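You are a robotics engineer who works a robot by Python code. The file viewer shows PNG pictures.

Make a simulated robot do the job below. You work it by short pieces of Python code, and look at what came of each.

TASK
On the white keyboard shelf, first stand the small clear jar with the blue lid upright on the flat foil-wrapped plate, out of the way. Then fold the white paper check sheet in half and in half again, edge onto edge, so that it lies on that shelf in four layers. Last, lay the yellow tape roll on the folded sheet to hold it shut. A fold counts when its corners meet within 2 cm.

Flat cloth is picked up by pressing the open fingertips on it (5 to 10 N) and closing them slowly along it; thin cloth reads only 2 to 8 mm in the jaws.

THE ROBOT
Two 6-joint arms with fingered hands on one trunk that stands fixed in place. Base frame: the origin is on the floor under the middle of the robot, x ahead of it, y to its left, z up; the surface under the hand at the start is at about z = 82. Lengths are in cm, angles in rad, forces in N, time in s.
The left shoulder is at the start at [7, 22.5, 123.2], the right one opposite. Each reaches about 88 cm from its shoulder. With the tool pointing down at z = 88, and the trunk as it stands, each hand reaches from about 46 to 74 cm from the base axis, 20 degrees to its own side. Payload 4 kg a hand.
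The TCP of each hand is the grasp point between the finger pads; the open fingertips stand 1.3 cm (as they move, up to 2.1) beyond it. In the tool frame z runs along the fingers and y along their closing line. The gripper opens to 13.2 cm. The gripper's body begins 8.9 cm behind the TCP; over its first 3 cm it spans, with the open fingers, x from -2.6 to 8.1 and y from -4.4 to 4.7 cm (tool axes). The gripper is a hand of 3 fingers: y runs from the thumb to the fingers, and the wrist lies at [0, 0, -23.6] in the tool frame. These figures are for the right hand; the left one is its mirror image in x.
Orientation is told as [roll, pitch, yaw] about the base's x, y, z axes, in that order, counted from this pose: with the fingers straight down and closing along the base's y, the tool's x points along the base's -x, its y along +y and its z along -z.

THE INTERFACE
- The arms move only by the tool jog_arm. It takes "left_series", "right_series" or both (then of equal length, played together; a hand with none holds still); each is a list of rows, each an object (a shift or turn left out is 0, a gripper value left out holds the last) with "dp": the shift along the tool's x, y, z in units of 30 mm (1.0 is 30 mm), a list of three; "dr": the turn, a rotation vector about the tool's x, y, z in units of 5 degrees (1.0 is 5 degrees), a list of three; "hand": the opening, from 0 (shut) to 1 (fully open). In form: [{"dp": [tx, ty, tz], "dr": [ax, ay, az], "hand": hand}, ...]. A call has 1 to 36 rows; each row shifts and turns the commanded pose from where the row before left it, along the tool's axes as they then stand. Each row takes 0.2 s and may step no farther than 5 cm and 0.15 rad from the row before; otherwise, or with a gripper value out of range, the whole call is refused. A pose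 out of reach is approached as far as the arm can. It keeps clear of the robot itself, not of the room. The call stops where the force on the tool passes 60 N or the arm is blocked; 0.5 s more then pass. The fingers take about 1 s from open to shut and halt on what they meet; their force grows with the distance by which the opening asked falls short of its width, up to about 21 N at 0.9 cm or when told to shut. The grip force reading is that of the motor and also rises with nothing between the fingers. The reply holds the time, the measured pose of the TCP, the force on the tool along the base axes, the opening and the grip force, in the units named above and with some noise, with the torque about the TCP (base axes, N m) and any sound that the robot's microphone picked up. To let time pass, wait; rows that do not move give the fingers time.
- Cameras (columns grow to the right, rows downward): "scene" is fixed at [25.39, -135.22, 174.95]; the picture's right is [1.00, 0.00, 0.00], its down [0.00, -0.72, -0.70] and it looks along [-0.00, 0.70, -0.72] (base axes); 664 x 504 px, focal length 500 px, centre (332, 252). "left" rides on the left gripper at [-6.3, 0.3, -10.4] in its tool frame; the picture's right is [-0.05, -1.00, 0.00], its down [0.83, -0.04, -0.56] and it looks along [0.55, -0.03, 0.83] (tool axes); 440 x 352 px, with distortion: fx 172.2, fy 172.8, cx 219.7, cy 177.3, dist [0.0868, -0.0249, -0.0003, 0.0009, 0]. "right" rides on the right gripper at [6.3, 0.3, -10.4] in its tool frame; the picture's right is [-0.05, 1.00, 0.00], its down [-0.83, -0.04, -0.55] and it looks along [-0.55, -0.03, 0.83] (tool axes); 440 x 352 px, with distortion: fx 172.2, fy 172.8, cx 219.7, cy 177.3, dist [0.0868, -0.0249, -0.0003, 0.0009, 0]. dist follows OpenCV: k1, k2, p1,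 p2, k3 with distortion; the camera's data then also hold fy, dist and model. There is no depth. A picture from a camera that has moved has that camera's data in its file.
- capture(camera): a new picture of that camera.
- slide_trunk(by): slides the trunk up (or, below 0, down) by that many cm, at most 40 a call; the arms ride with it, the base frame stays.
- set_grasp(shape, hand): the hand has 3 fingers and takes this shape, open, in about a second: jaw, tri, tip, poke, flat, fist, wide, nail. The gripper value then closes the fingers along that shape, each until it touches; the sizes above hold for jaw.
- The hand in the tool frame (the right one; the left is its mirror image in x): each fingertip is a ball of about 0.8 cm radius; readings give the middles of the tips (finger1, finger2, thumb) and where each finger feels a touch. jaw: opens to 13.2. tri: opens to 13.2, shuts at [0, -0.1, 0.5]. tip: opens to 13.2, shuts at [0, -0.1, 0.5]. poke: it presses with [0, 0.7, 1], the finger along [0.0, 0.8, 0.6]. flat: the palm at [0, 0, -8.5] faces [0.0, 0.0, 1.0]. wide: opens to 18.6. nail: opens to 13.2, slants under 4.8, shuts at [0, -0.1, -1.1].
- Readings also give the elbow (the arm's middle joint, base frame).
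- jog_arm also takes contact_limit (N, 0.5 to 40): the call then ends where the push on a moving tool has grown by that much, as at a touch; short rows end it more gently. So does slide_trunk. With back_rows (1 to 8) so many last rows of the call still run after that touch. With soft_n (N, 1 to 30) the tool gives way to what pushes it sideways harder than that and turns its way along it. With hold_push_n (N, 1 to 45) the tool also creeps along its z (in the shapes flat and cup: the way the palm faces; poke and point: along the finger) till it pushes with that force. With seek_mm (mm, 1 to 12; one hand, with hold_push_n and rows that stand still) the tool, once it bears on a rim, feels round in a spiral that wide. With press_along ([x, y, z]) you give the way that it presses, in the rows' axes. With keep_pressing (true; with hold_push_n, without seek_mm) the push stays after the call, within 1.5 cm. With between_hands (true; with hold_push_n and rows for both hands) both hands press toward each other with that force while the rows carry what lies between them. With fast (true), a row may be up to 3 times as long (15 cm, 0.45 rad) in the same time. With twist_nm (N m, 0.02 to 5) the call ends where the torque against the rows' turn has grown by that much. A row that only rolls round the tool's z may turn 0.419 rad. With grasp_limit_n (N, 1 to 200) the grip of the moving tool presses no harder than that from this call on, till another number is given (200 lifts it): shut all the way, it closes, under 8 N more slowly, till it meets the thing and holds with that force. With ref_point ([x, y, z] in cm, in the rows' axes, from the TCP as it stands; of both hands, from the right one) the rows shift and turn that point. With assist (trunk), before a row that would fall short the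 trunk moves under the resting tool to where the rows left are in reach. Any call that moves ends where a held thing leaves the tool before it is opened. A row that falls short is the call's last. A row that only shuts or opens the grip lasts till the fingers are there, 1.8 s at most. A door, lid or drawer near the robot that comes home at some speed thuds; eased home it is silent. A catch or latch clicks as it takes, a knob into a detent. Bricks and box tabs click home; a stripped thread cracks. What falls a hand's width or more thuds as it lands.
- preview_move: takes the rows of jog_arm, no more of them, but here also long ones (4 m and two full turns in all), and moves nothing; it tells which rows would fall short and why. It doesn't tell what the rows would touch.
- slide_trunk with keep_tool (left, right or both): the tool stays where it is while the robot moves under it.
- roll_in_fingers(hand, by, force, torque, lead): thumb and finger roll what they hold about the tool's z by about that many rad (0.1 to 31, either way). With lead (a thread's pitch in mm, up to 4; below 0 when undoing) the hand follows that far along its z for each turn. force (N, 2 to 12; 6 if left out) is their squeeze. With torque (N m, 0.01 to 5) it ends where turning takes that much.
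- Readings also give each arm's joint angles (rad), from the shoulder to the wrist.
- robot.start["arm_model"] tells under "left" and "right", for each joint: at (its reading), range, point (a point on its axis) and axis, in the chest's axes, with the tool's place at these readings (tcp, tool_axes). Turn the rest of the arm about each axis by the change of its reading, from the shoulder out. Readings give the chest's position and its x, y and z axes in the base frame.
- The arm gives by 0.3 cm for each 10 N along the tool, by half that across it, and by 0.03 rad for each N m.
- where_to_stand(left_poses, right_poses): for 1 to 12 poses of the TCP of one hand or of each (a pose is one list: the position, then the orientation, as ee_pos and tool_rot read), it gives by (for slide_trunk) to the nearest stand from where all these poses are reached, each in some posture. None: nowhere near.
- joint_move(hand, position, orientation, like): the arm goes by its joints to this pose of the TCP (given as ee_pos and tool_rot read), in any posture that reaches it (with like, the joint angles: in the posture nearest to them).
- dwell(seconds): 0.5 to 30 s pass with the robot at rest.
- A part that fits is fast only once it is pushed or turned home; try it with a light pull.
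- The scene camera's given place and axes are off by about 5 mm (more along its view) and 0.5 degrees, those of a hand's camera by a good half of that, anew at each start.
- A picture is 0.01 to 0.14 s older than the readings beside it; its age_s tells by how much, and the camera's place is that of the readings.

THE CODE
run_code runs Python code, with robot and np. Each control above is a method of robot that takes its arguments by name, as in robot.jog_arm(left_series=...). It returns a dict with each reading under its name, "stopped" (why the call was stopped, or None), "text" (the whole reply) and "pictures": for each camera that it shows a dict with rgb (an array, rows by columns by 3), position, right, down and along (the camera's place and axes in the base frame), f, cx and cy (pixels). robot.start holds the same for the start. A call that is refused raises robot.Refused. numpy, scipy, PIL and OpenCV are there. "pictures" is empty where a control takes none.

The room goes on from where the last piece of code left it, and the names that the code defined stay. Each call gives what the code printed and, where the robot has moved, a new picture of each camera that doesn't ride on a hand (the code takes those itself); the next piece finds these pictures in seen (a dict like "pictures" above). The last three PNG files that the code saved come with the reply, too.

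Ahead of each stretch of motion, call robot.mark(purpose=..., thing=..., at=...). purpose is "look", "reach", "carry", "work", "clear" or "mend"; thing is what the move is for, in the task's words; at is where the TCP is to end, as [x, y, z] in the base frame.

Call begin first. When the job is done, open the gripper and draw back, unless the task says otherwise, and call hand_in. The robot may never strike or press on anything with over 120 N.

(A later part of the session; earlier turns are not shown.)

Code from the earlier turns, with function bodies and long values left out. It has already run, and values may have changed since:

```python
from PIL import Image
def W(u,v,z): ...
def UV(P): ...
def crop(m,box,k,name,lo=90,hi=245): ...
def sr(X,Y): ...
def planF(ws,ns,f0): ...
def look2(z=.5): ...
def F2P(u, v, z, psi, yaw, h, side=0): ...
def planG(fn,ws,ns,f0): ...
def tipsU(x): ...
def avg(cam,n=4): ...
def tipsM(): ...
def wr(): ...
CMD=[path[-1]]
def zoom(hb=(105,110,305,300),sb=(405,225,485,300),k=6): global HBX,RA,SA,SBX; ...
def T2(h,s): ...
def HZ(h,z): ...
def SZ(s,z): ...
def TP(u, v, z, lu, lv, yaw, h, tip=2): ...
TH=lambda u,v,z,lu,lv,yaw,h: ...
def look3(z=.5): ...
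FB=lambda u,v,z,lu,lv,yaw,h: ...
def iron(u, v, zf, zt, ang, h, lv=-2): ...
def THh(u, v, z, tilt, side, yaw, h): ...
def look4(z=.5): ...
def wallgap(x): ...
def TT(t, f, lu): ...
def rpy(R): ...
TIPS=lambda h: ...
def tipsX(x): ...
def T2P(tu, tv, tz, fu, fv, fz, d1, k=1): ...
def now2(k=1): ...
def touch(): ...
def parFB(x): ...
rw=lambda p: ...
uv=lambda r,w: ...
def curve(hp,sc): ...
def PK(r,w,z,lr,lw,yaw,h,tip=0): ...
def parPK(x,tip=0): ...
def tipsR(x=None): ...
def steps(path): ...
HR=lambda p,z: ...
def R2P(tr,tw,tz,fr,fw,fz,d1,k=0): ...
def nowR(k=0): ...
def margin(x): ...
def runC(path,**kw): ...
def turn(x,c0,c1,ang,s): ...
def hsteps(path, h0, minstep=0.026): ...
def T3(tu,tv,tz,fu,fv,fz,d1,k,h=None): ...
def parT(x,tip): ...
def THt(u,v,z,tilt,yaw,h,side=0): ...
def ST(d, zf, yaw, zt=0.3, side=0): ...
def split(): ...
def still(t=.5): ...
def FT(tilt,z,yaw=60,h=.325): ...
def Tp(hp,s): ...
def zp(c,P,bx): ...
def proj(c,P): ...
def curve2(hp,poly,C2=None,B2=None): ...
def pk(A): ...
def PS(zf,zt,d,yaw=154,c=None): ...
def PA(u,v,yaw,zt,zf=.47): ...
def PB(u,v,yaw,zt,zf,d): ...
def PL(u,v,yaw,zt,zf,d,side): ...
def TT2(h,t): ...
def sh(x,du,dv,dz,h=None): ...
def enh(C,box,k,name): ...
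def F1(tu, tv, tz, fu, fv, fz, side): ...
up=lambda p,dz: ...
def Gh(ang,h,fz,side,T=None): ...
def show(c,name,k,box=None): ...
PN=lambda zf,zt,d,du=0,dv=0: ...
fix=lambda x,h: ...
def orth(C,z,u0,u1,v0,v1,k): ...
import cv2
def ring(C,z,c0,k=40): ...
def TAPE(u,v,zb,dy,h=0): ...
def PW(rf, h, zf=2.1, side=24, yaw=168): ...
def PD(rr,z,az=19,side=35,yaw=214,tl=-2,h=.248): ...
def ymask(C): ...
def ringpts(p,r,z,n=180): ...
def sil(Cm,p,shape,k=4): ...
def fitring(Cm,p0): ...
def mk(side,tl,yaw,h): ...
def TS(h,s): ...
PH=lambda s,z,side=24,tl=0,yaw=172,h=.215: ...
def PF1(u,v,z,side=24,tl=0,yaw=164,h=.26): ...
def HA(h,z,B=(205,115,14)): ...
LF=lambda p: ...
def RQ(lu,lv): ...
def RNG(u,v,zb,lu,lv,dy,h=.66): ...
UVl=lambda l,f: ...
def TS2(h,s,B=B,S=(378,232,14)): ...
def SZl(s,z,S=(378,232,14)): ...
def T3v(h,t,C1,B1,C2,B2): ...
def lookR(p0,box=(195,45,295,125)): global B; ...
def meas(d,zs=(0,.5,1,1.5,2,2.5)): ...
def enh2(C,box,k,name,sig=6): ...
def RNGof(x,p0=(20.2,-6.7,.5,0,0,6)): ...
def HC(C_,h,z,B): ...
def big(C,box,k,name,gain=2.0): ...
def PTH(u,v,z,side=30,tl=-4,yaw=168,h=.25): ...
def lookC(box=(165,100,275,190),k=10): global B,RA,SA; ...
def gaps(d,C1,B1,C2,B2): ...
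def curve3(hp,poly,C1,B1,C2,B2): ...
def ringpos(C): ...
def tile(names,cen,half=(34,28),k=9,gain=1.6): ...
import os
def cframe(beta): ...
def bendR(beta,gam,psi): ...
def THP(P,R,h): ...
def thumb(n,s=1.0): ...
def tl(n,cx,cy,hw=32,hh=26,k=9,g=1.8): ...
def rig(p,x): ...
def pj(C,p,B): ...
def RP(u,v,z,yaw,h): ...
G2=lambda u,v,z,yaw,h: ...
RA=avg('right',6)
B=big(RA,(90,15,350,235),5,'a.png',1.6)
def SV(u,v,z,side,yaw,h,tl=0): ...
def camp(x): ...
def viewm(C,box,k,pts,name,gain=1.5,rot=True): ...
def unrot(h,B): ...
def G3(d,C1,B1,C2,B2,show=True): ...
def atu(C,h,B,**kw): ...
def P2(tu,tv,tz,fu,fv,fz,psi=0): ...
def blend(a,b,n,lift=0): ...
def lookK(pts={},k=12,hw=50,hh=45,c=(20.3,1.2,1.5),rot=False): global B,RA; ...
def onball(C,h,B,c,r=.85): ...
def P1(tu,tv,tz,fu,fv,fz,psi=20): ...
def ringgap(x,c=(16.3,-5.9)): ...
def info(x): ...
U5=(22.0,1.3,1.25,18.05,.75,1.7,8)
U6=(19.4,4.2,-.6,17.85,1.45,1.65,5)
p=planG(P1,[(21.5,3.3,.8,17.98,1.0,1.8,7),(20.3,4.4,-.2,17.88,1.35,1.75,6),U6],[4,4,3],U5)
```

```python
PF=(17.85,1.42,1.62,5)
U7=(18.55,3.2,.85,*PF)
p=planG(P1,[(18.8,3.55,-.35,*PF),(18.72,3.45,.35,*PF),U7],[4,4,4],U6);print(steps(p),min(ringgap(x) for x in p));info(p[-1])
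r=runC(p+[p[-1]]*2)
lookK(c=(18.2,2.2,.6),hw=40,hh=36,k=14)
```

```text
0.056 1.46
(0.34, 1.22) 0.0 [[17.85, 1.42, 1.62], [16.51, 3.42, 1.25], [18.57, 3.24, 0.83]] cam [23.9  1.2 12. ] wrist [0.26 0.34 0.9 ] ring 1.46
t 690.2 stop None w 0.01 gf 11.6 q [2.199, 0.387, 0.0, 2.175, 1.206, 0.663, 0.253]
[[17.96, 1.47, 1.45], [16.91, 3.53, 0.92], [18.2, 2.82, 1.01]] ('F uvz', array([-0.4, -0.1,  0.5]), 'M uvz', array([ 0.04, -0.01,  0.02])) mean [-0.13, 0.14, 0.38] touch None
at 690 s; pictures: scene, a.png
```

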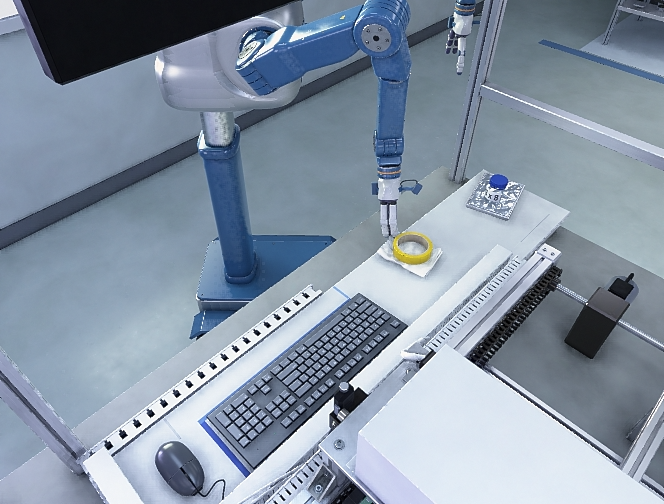

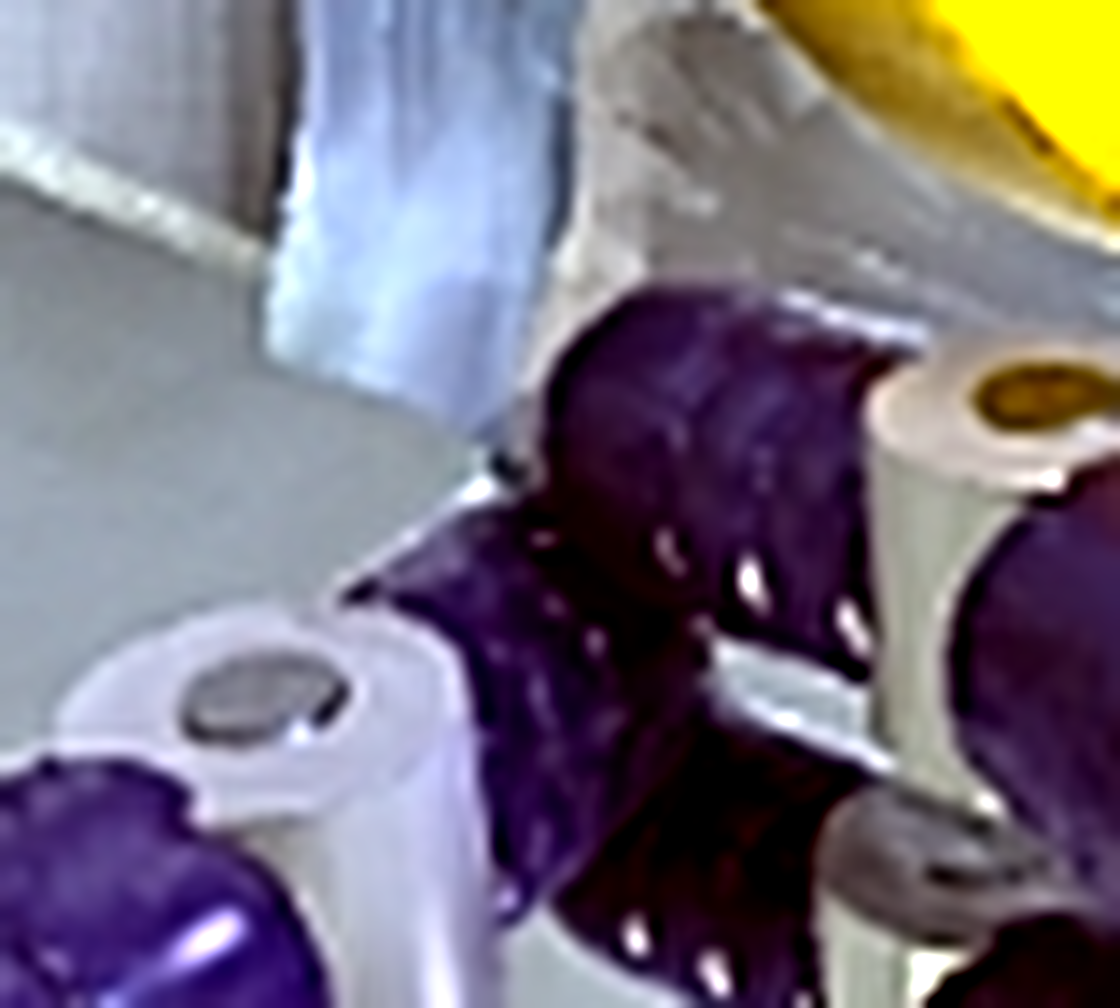

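```python
U8=(20.0,4.6,2.2,17.75,1.2,3.9,8)
p=planG(P1,[(19.2,4.1,.7,17.85,1.42,1.7,5),(19.6,4.4,1.2,17.8,1.35,2.6,6),U8],[4,3,3],U7);print(steps(p),min(ringgap(x) for x in p))
r=runC(p+[p[-1]]*2)
lookK(c=(18.3,1.6,1.5),hw=40,hh=36,k=14)
```

```text
0.065 1.17
t 693.0 stop None w 2.4 gf 0.0 q [2.246, 0.318, 0.0, 2.114, 1.6, 0.63, -0.209]
[[17.65, 0.96, 3.88], [16.22, 2.87, 3.94], [19.79, 4.24, 2.3]] ('F uvz', array([-0.5,  0.2,  1. ]), 'M uvz', array([-0.01, -0.  ,  0.02])) mean [-0.3, 0.22, -0.15] touch None
at 693 s; pictures: scene, a.png
```

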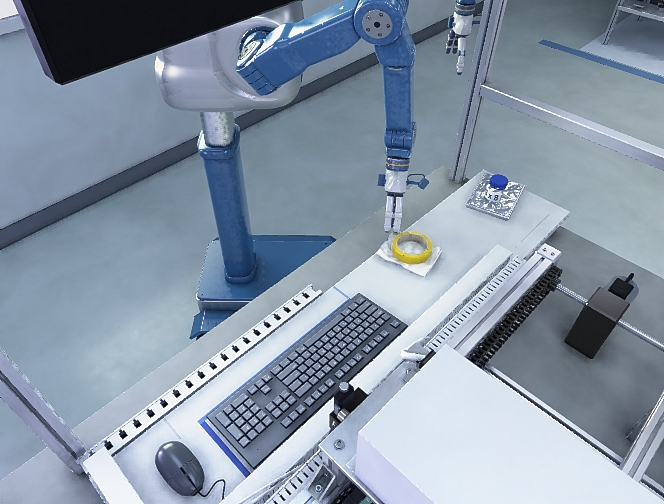

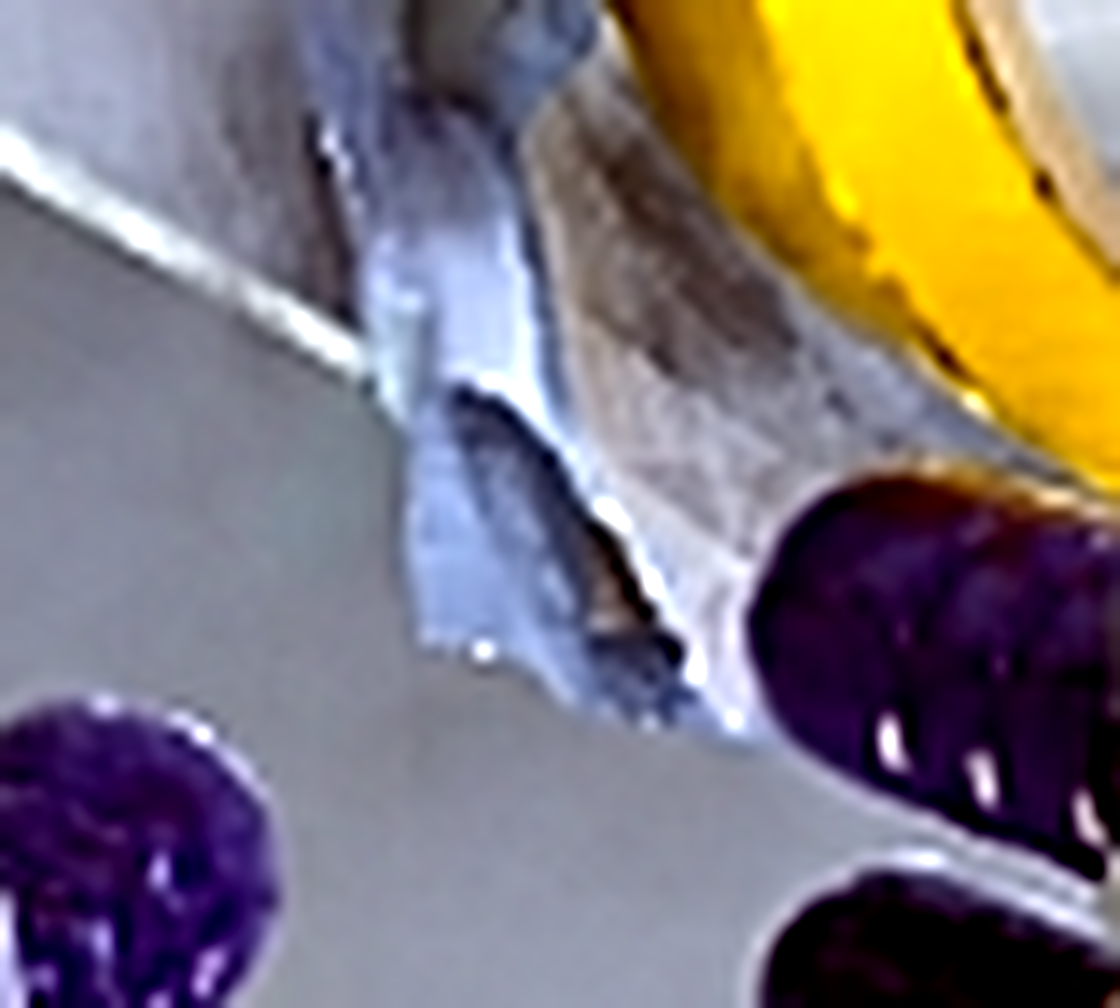

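```python
RA22=RA;B22=B
robot.mark(purpose="look",thing="corners of the folded check sheet",at=[float(x) for x in W(14.5,-.9,82.15+5.8)])
xs=SV(14.5,-.9,5.85,68,208,.35)
xu=sh(CMD[0],0,.2,2.0)
p=blend(CMD[0],xu,2)+blend(xu,xs,17,1.4)
print(min(ringgap(x,(16.2,-5.2)) for x in p),steps(p))
r=runC(p+[p[-1]])
RA23=avg('right',12)
q=np.ravel(proj(RA23,W(18.4,1.5,82.15+1.5))).astype(int);print(q)
B23=viewm(RA23,(q[0]-70,max(q[1]-55,0),q[0]+80,q[1]+45),11,{},'a.png',1.3)
```

```text
0.2 0.116
t 697.7 stop None w 4.41 gf 0.0 q [1.883, 0.024, 0.0, 1.747, 1.883, 1.229, -1.677]
[[15.89, -3.89, 4.41], [15.0, -4.22, 6.7], [12.67, 1.52, 5.62]] ('F uvz', array([-0.4,  0.1,  0.5]), 'M uvz', array([ 0.03, -0.01,  0.01])) mean None touch None
[187  89]
at 698 s; pictures: scene, a.png
```

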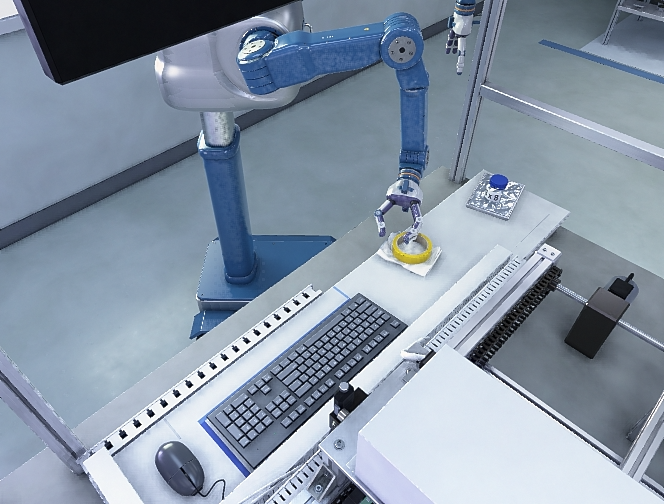

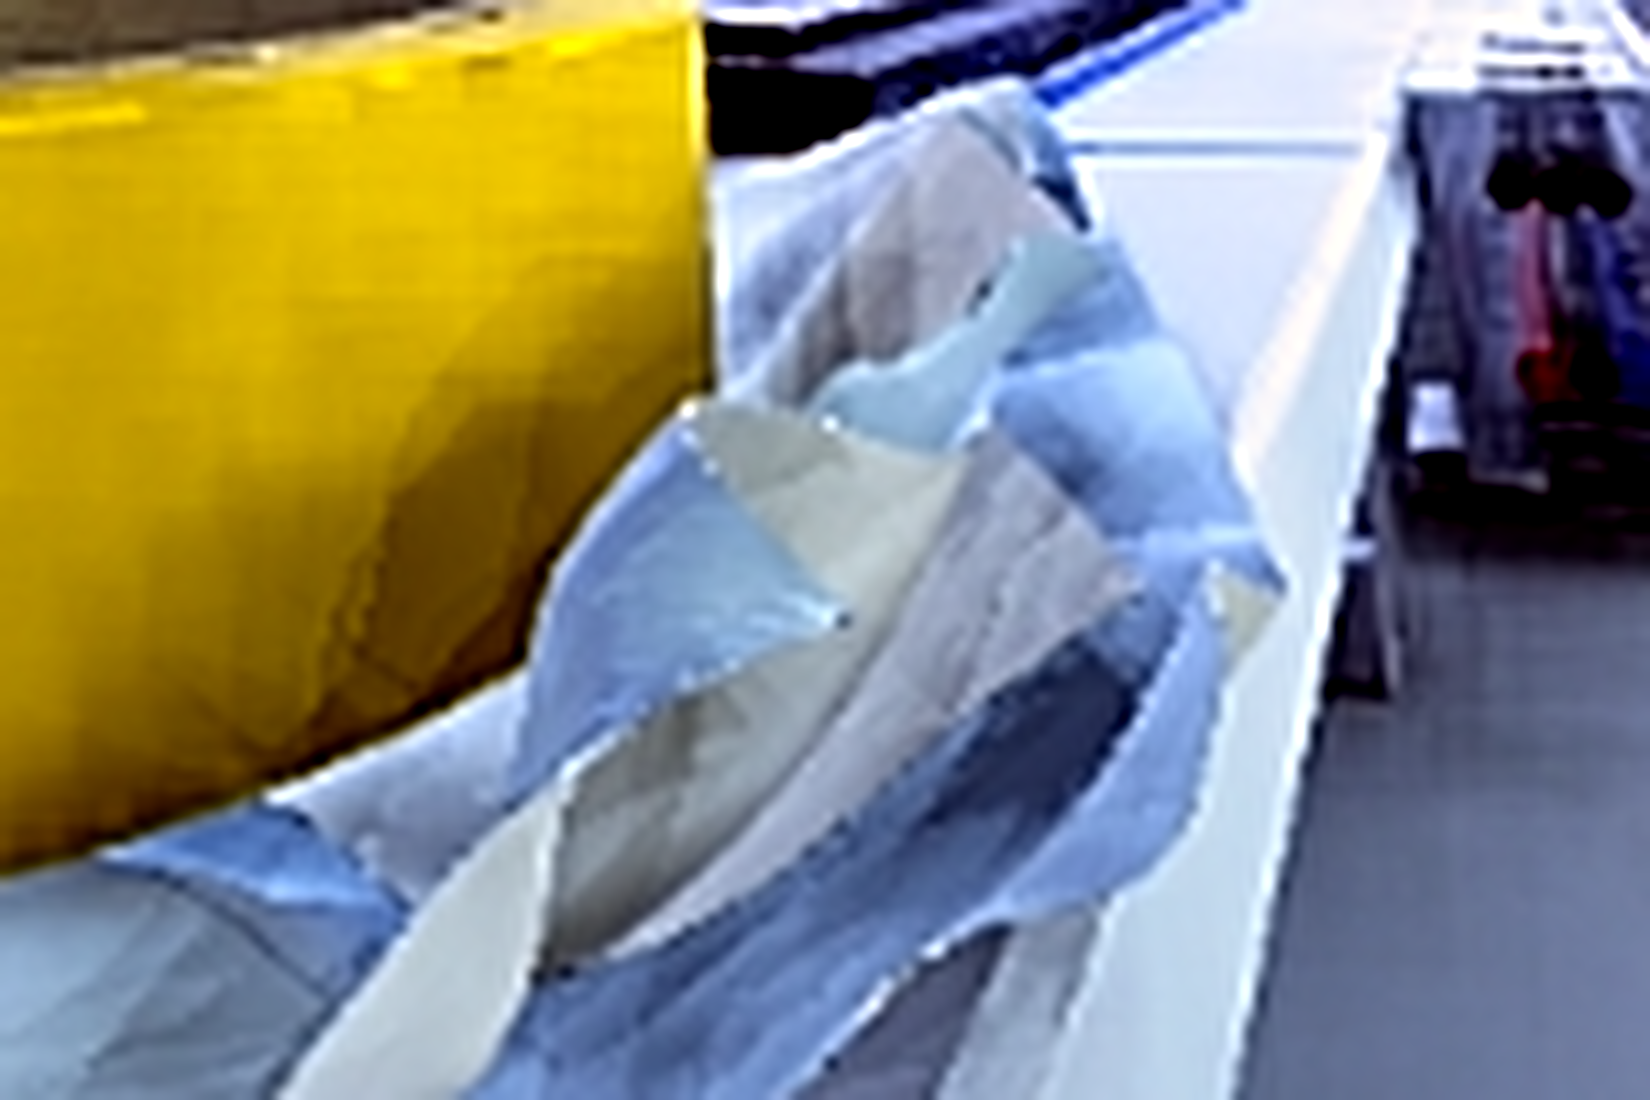

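```python
def epi(h,C1,B1,poly,C2,B2): return curve3([unrot(x,B1) for x in h],[unrot(x,B2) for x in poly],C1,B1,C2,B2)
print('A',epi([(420,640),(485,652),(580,700),(408,520)],RA22,B22,[(1280,600),(1215,575),(1222,680),(1200,800),(1130,890),(1000,920),(900,975)],RA23,B23))
P9=G3({'Ap':((1143,585),(595,632)),'Dp':((843,620),(405,425)),'Da':((1020,240),(735,720)),'D':((850,368),(640,520)),'pk':((690,405),(490,385))},RA23,B23,RA22,B22)
pts=dict(P9)
for z in (.3,.6,.9,1.2): pts['A%.1f'%z]=np.r_[HC(RA22,(420,640),z,B22[:3]),z]
viewm(RA23,(B23[0],B23[1],B23[0]+150,B23[1]+100),11,pts,'a.png',1.3)
B22b=viewm(RA22,(B22[0]+18,B22[1]+18,B22[0]+62,B22[1]+58),28,P9,'b.png',2.3,False)
```

```text
A [[18.55  2.68  1.17  0.  ]
 [18.05  2.6   1.02  0.  ]
 [17.2   2.62  0.9   0.  ]
 [18.58  2.21  0.38  0.  ]]
Ap [17.37, 2.21, 0.92] 0.02
Dp [19.4, 1.65, 1.36] 0.03
Da [17.13, 1.98, 2.17] 0.12
D [18.12, 1.39, 1.81] 0.02
pk [19.41, 1.2, 1.95] 0.02
Ap Dp 3D 2.15  2D 2.11
Ap Da 3D 1.29  2D 0.33
Ap D 3D 1.42  2D 1.11
Dp Da 3D 2.43  2D 2.29
Dp D 3D 1.38  2D 1.31
Da D 3D 1.21  2D 1.15
at 698 s; pictures: a.png, b.png
```

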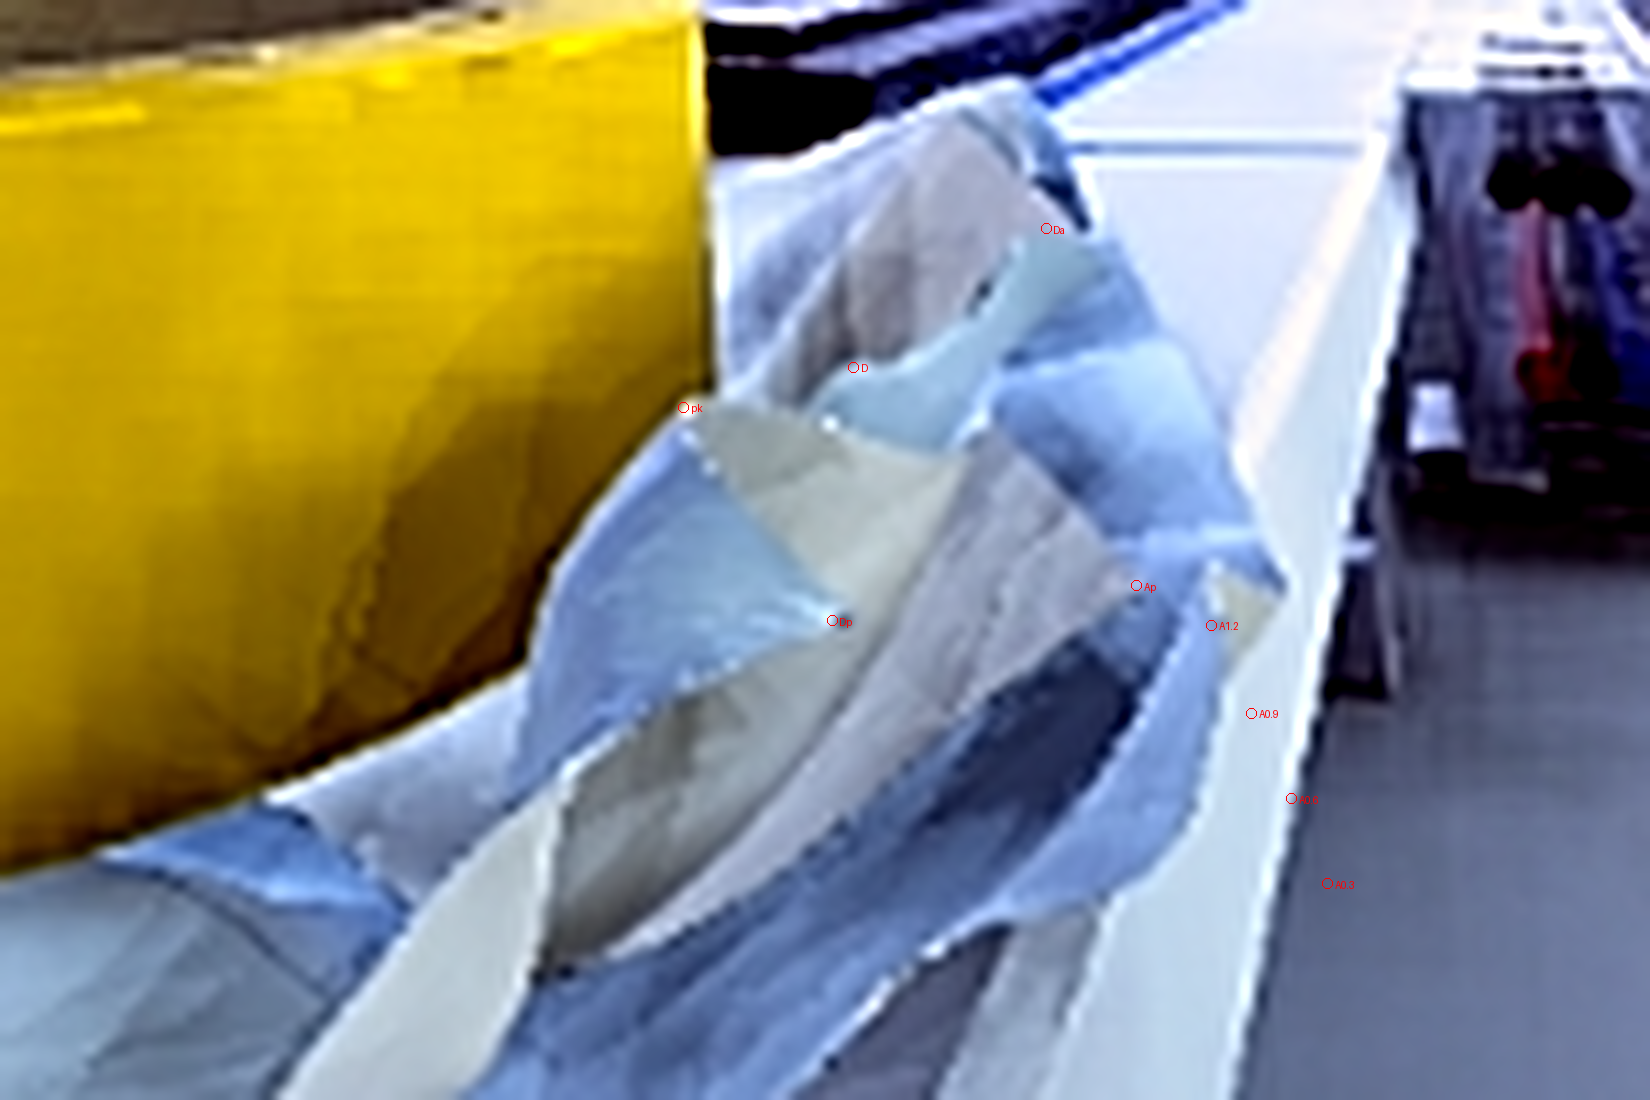

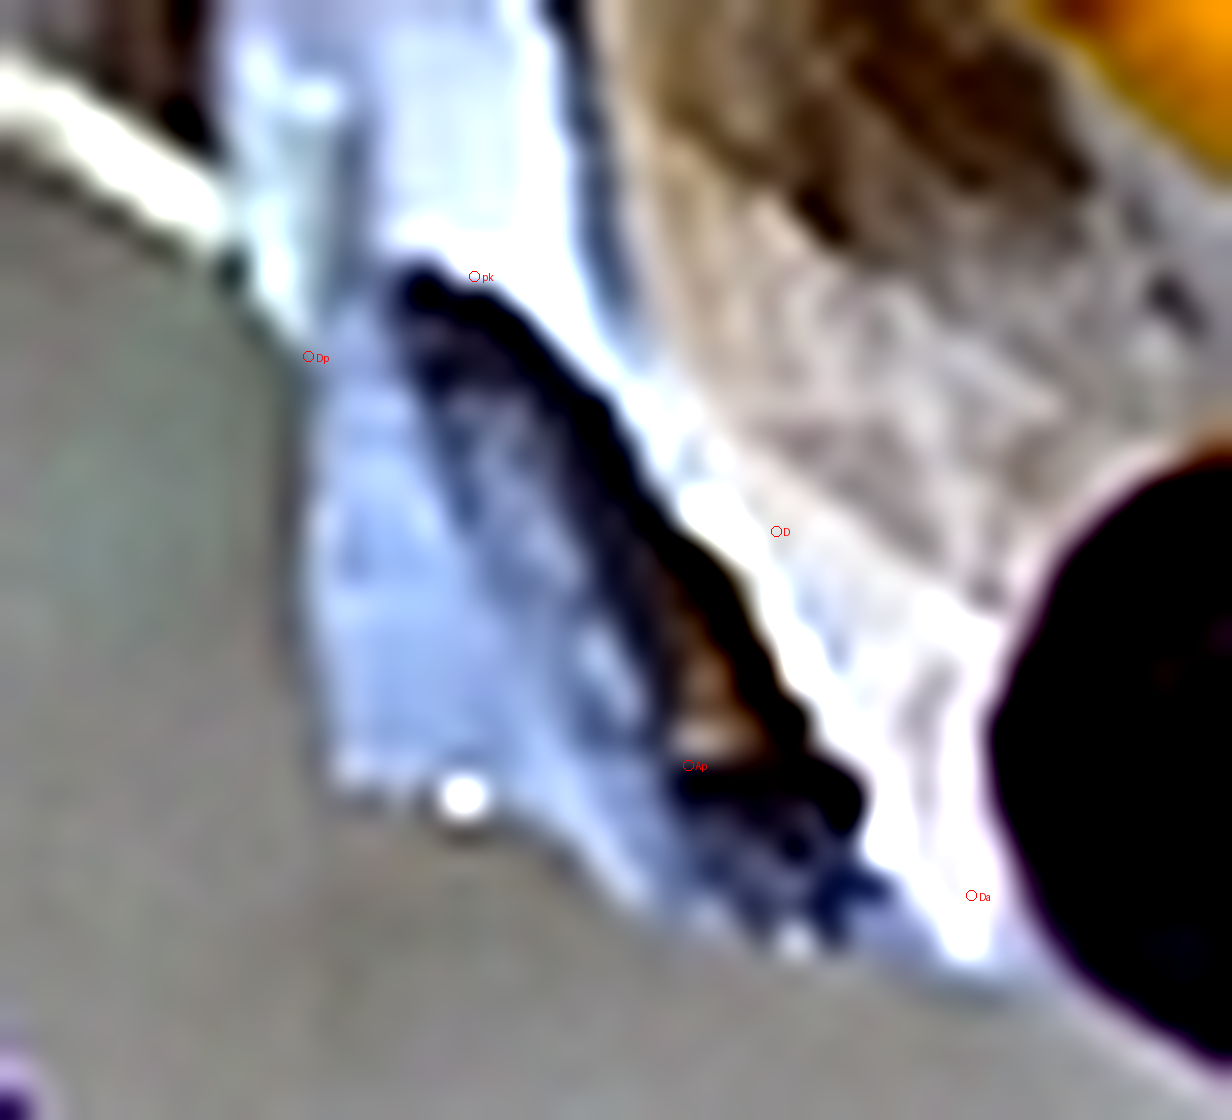

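```python
for a_ in ((11.9,-.4,5.75,63,227,.35),(11.5,0,5.75,63,222,.35)):
    x=SV(*a_);print(margin(x),camp(x),tipsX(x).round(1).tolist(),ringgap(x,(16.2,-5.2)))
p=blend(CMD[0],SV(11.9,-.4,5.8,63,227,.35),6,.3)
r=runC(p+[p[-1]])
RA24=avg('right',12)
q=np.ravel(proj(RA24,W(18.4,1.8,82.15+1.3))).astype(int);print(q,UV(np.array(RA24['position']))-[0,0,82.15])
B24=viewm(RA24,(max(q[0]-65,0),max(q[1]-50,0),q[0]+65,q[1]+45),12,{},'a.png',1.3)
```

```text
(0.41, 1.37) [20.4  8.3  4.9] [[14.2, -2.5, 4.4], [13.5, -3.3, 6.6], [9.3, 1.5, 5.6]] 0.1
(0.45, 1.47) [20.7  7.9  4.9] [[13.6, -2.3, 4.4], [12.8, -3.0, 6.6], [9.1, 2.1, 5.6]] 0.1
t 699.3 stop None w 4.41 gf 0.1 q [1.965, 0.105, 0.0, 2.098, 1.37, 1.169, -1.401]
[[14.35, -2.69, 4.41], [13.49, -3.43, 6.61], [9.46, 1.29, 5.6]] ('F uvz', array([-0.1, -0.6,  0.3]), 'M uvz', array([ 0.02, -0.04,  0.04])) mean None touch None
[286  41] [21.19  7.95  4.79]
at 699 s; pictures: scene, a.png
```

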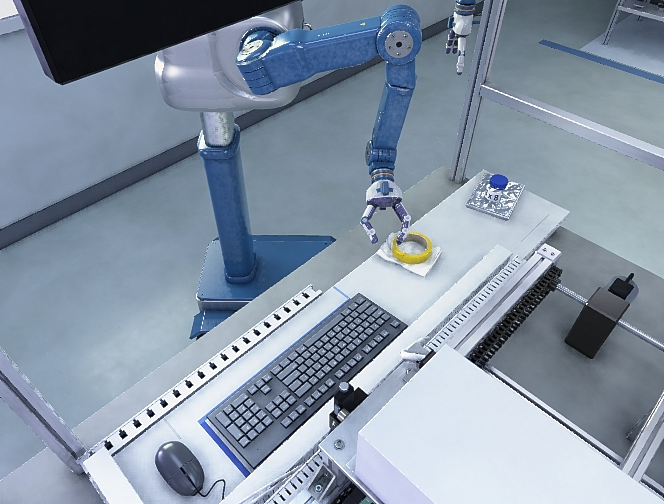

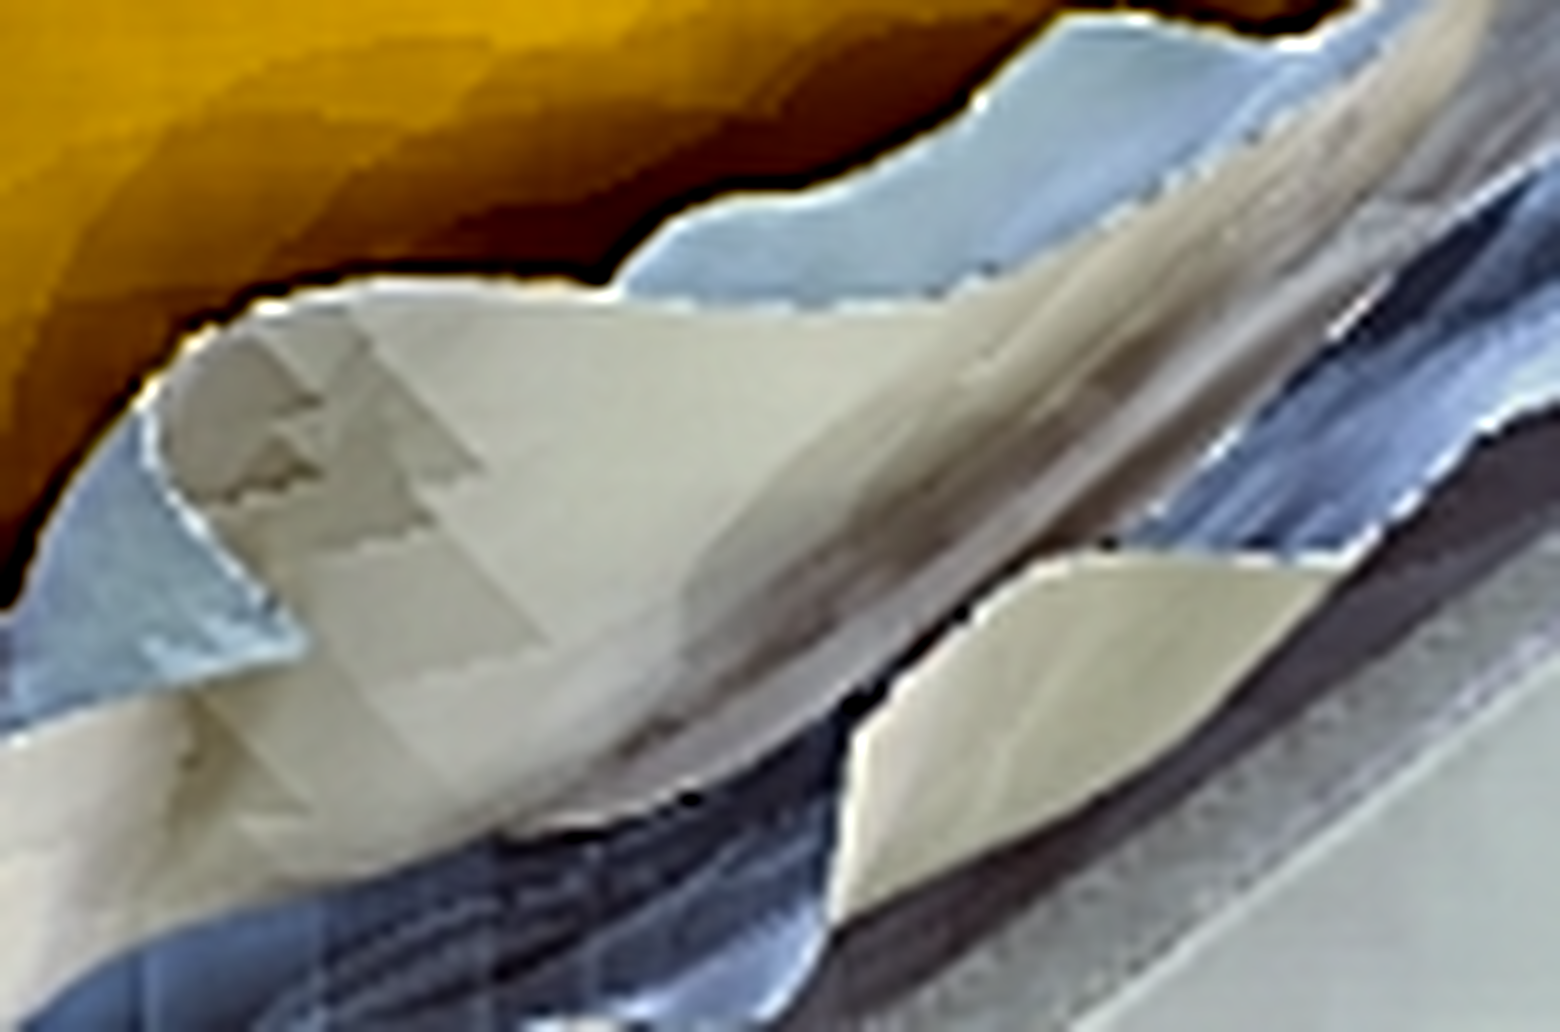

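```python
P10=G3({'Dp':((303,645),(843,620)),'A':((855,735),(1222,660)),'Da':((1060,15),(1020,240)),'D':((680,215),(850,368))},RA24,B24,RA23,B23,False)
_=G3({'Dp':((303,645),(405,425)),'A':((855,735),(420,640))},RA24,B24,RA22,B22,False)
print('Ap',epi([(1143,585)],RA23,B23,[(850,710),(1000,580),(1130,520),(1250,420),(1400,260)],RA24,B24))
viewm(RA24,(max(B24[0]-60,0),0,B24[0]+170,125),7,{**{k+'9':v for k,v in P9.items()},'A':(18.55,2.68,1.17)},'a.png',1.3)
```

```text
Dp [19.46, 1.68, 1.45] 0.06
A [18.58, 2.65, 1.18] 0.08
Da [17.61, 1.95, 2.27] 0.07
D [18.53, 1.48, 1.96] 0.06
Dp [19.45, 1.62, 1.47] 0.02
A [18.59, 2.67, 1.27] 0.02
Ap [[18.31  2.41  1.21  0.  ]]
at 699 s; pictures: a.png
```

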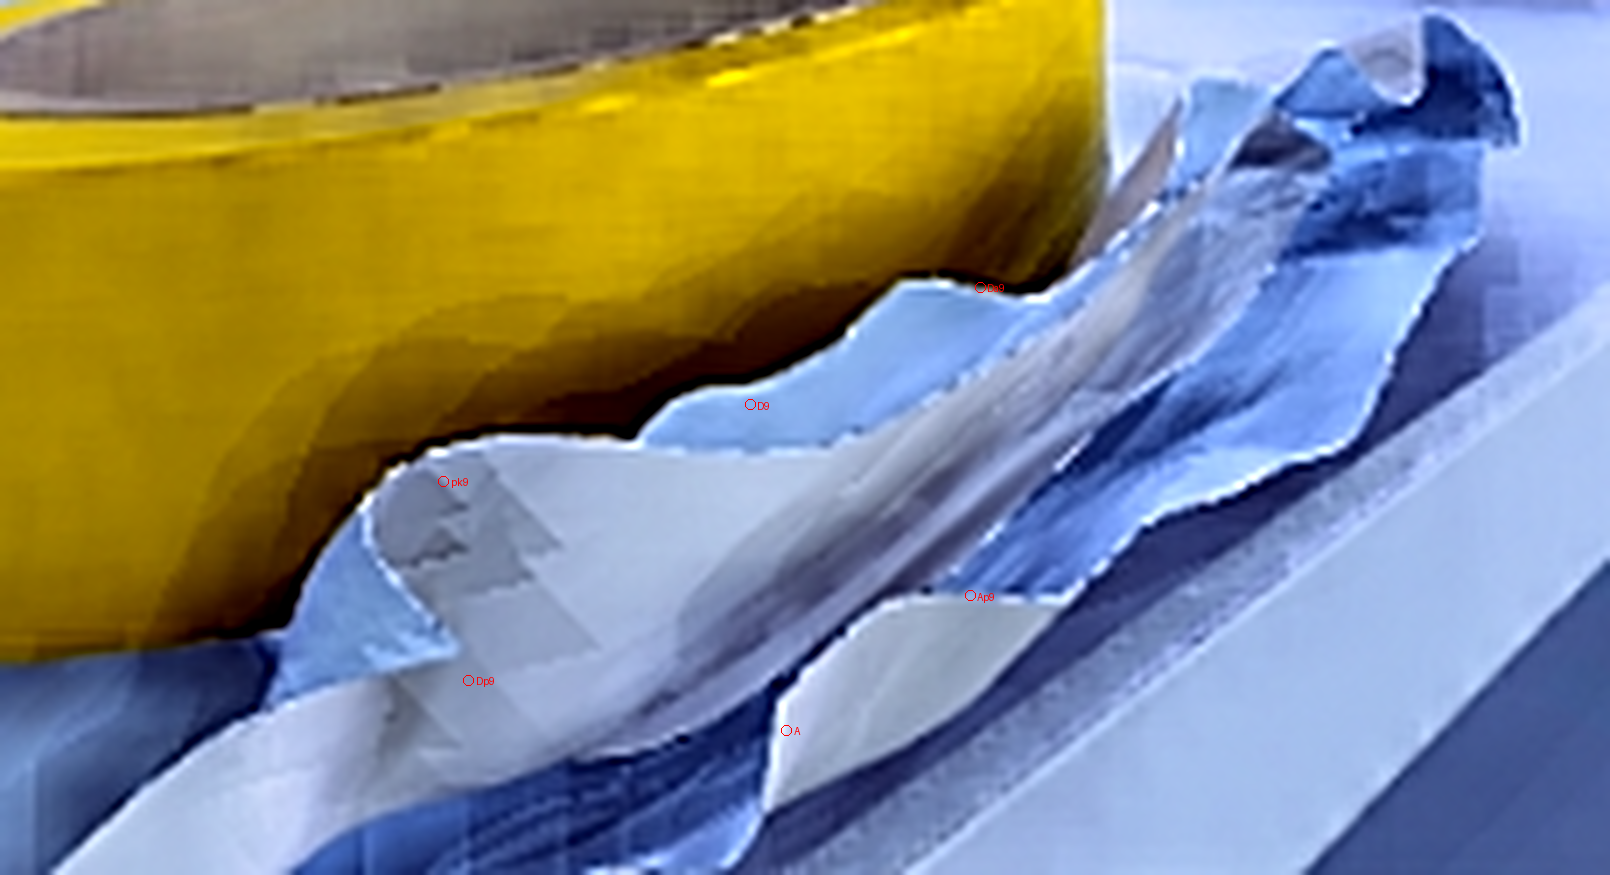

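```python
for C in (RA22,RA23,RA24): print(fitring(C,np.array([16.2,-5.2,1.0,0,0])))
SA=avg('scene',4);print(fitring(SA,np.array([16.2,-5.2,1.1,0,0])))
Image.fromarray(cv2.resize(RA22['m'].astype(np.uint8),None,fx=2.5,fy=2.5,interpolation=cv2.INTER_LANCZOS4)).save('a.png')
Image.fromarray(cv2.resize(RA24['m'].astype(np.uint8),None,fx=3,fy=3,interpolation=cv2.INTER_LANCZOS4)).rotate(180).crop((0,450,1100,1056)).save('b.png')
crop(SA['m'],(365,205,465,290),11,'c.png',60,255)
```

```text
(array([16.81, -5.25,  0.89,  0.86,  2.06]), 272)
(array([16.82, -5.14,  0.79,  2.02,  1.62]), 460)
(array([16.85, -5.56,  0.98,  2.97,  1.96]), 1612)
(array([16.21, -5.23,  1.44,  5.09,  6.12]), 45)
at 699 s; pictures: a.png, b.png, c.png
```

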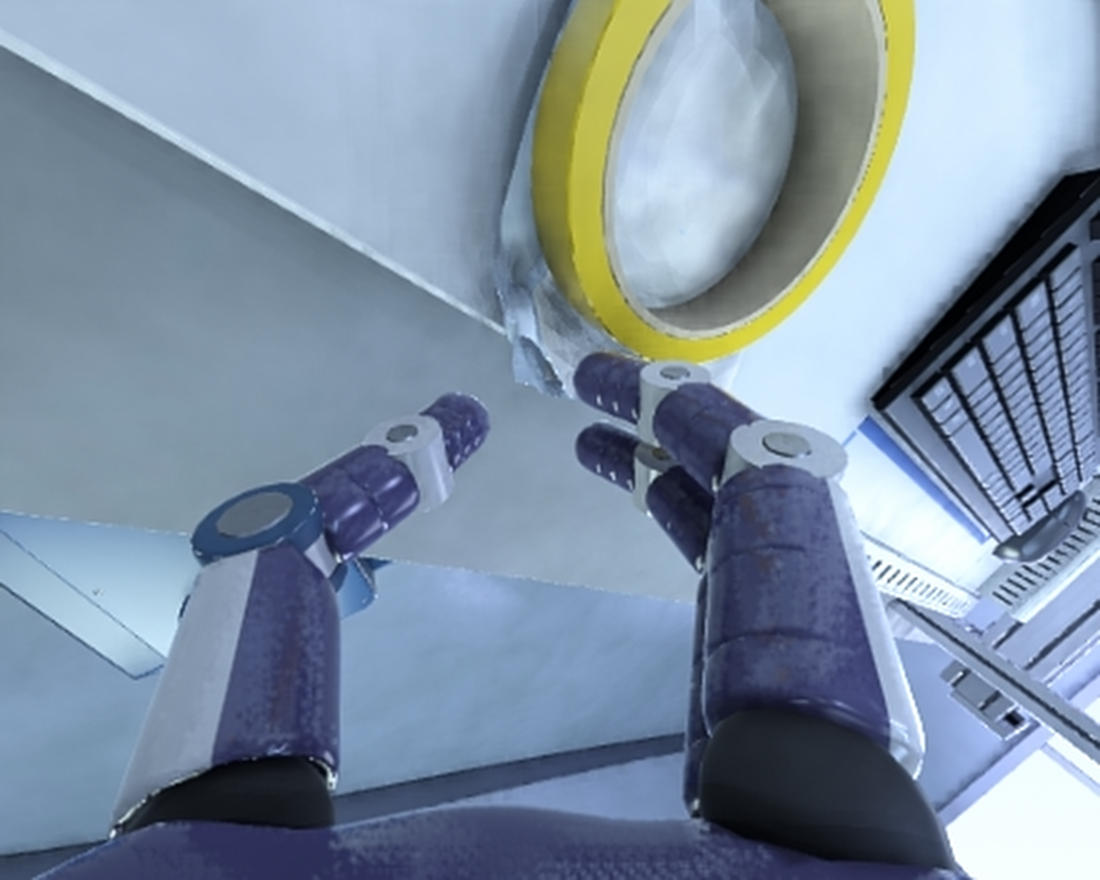

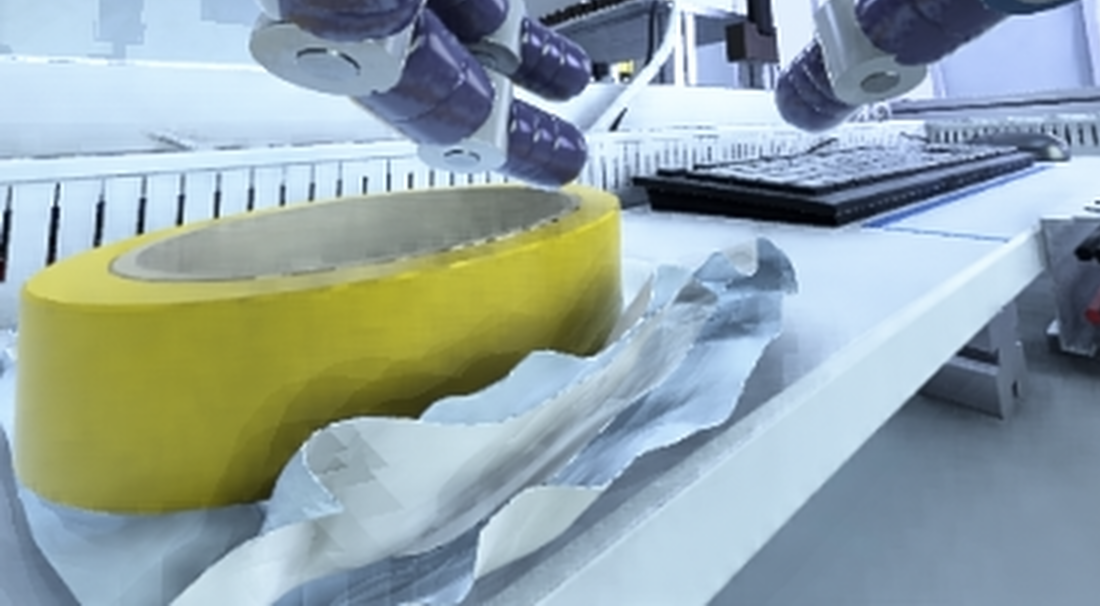

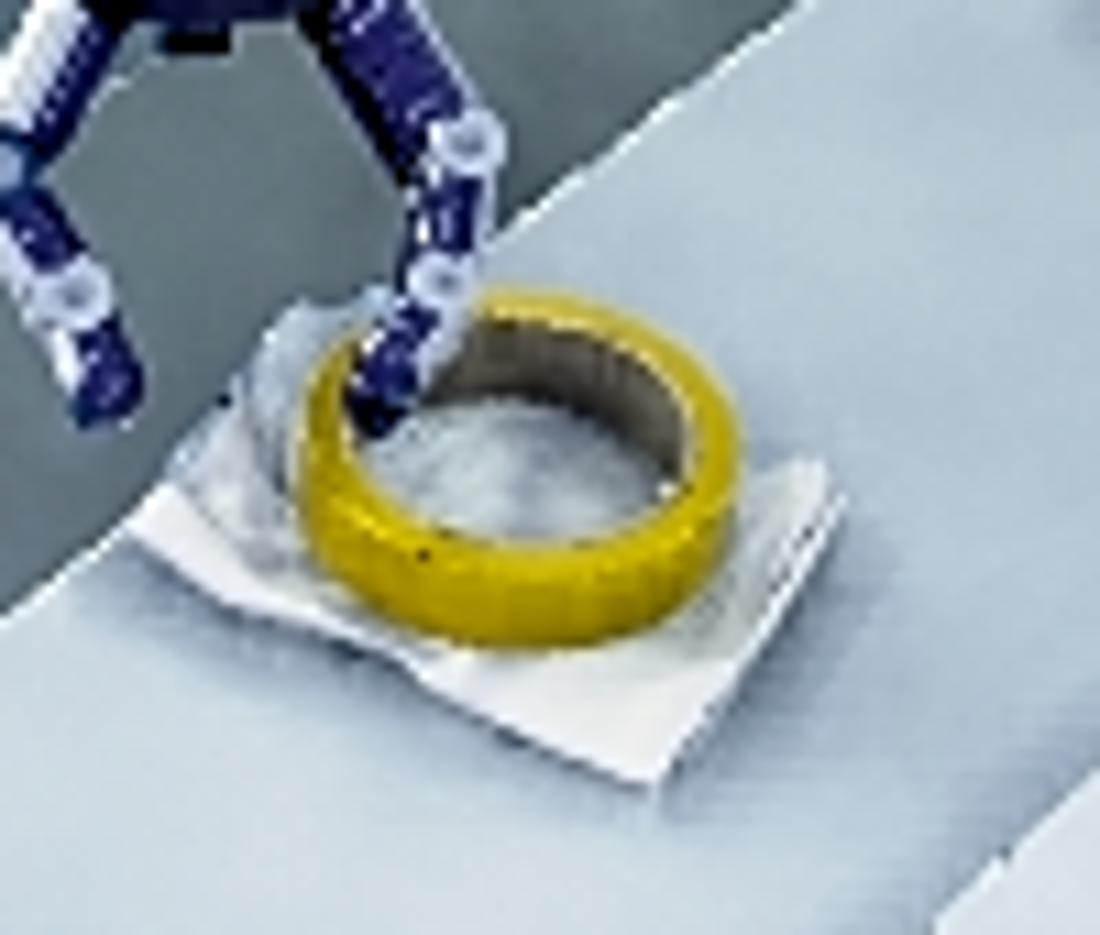

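```python
def tile2(lst,hw=24,hh=20,k=13,g=1.8):
    ims=[]
    for n,c in lst:
        C=globals()[n];q=np.ravel(proj(C,W(c[0],c[1],82.15+c[2]))).astype(int);x0=max(q[0]-hw,0);y0=max(q[1]-hh,0)
        big(C,(x0,y0,x0+2*hw,y0+2*hh),k,'t.png',g);im=np.ascontiguousarray(np.array(Image.open('t.png'))[::-1,::-1]);cv2.putText(im,n,(5,25),0,.9,(255,0,0),2);ims.append(im)
    os.remove('t.png');return np.vstack([np.hstack(ims[i:i+3]) for i in range(0,len(ims),3)])
Image.fromarray(tile2([('RA24',(10.3,0,1.7)),('RA12',(11.3,1.8,1.7)),('RA4',(23,-.3,1.6)),('RA2',(23.2,-2.2,1.6)),('RAside',(24.5,-5.5,1.6)),('RA7',(19.6,1.7,1.5))])).save('a.png')
print(epi([(700,405),(565,775),(300,1090)],RA23,B23,[(400,280),(250,310),(150,410),(170,490),(303,645)],RA24,B24)[:1])
B24w=viewm(RA24,(max(B24[0]-60,0),0,B24[0]+170,125),7,{},'b.png',1.3)
print(epi([(565,775),(690,690),(420,915)],RA23,B23,[(455,650),(270,705),(150,785),(60,870)],RA24,B24w))
print(epi([(820,415),(950,455)],RA23,B23,[(400,470),(500,435),(640,445),(830,448),(950,390),(1080,290)],RA24,B24w))
```

```text
[[19.71  1.38  2.04  0.  ]]
[[20.39  1.16  1.24  0.  ]
 [20.36  1.55  1.48  0.  ]
 [20.54  0.76  0.92  0.  ]]
[[18.34  1.31  1.69  0.  ]
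 [17.87  1.63  1.52  0.06]]
at 699 s; pictures: a.png, b.png
```

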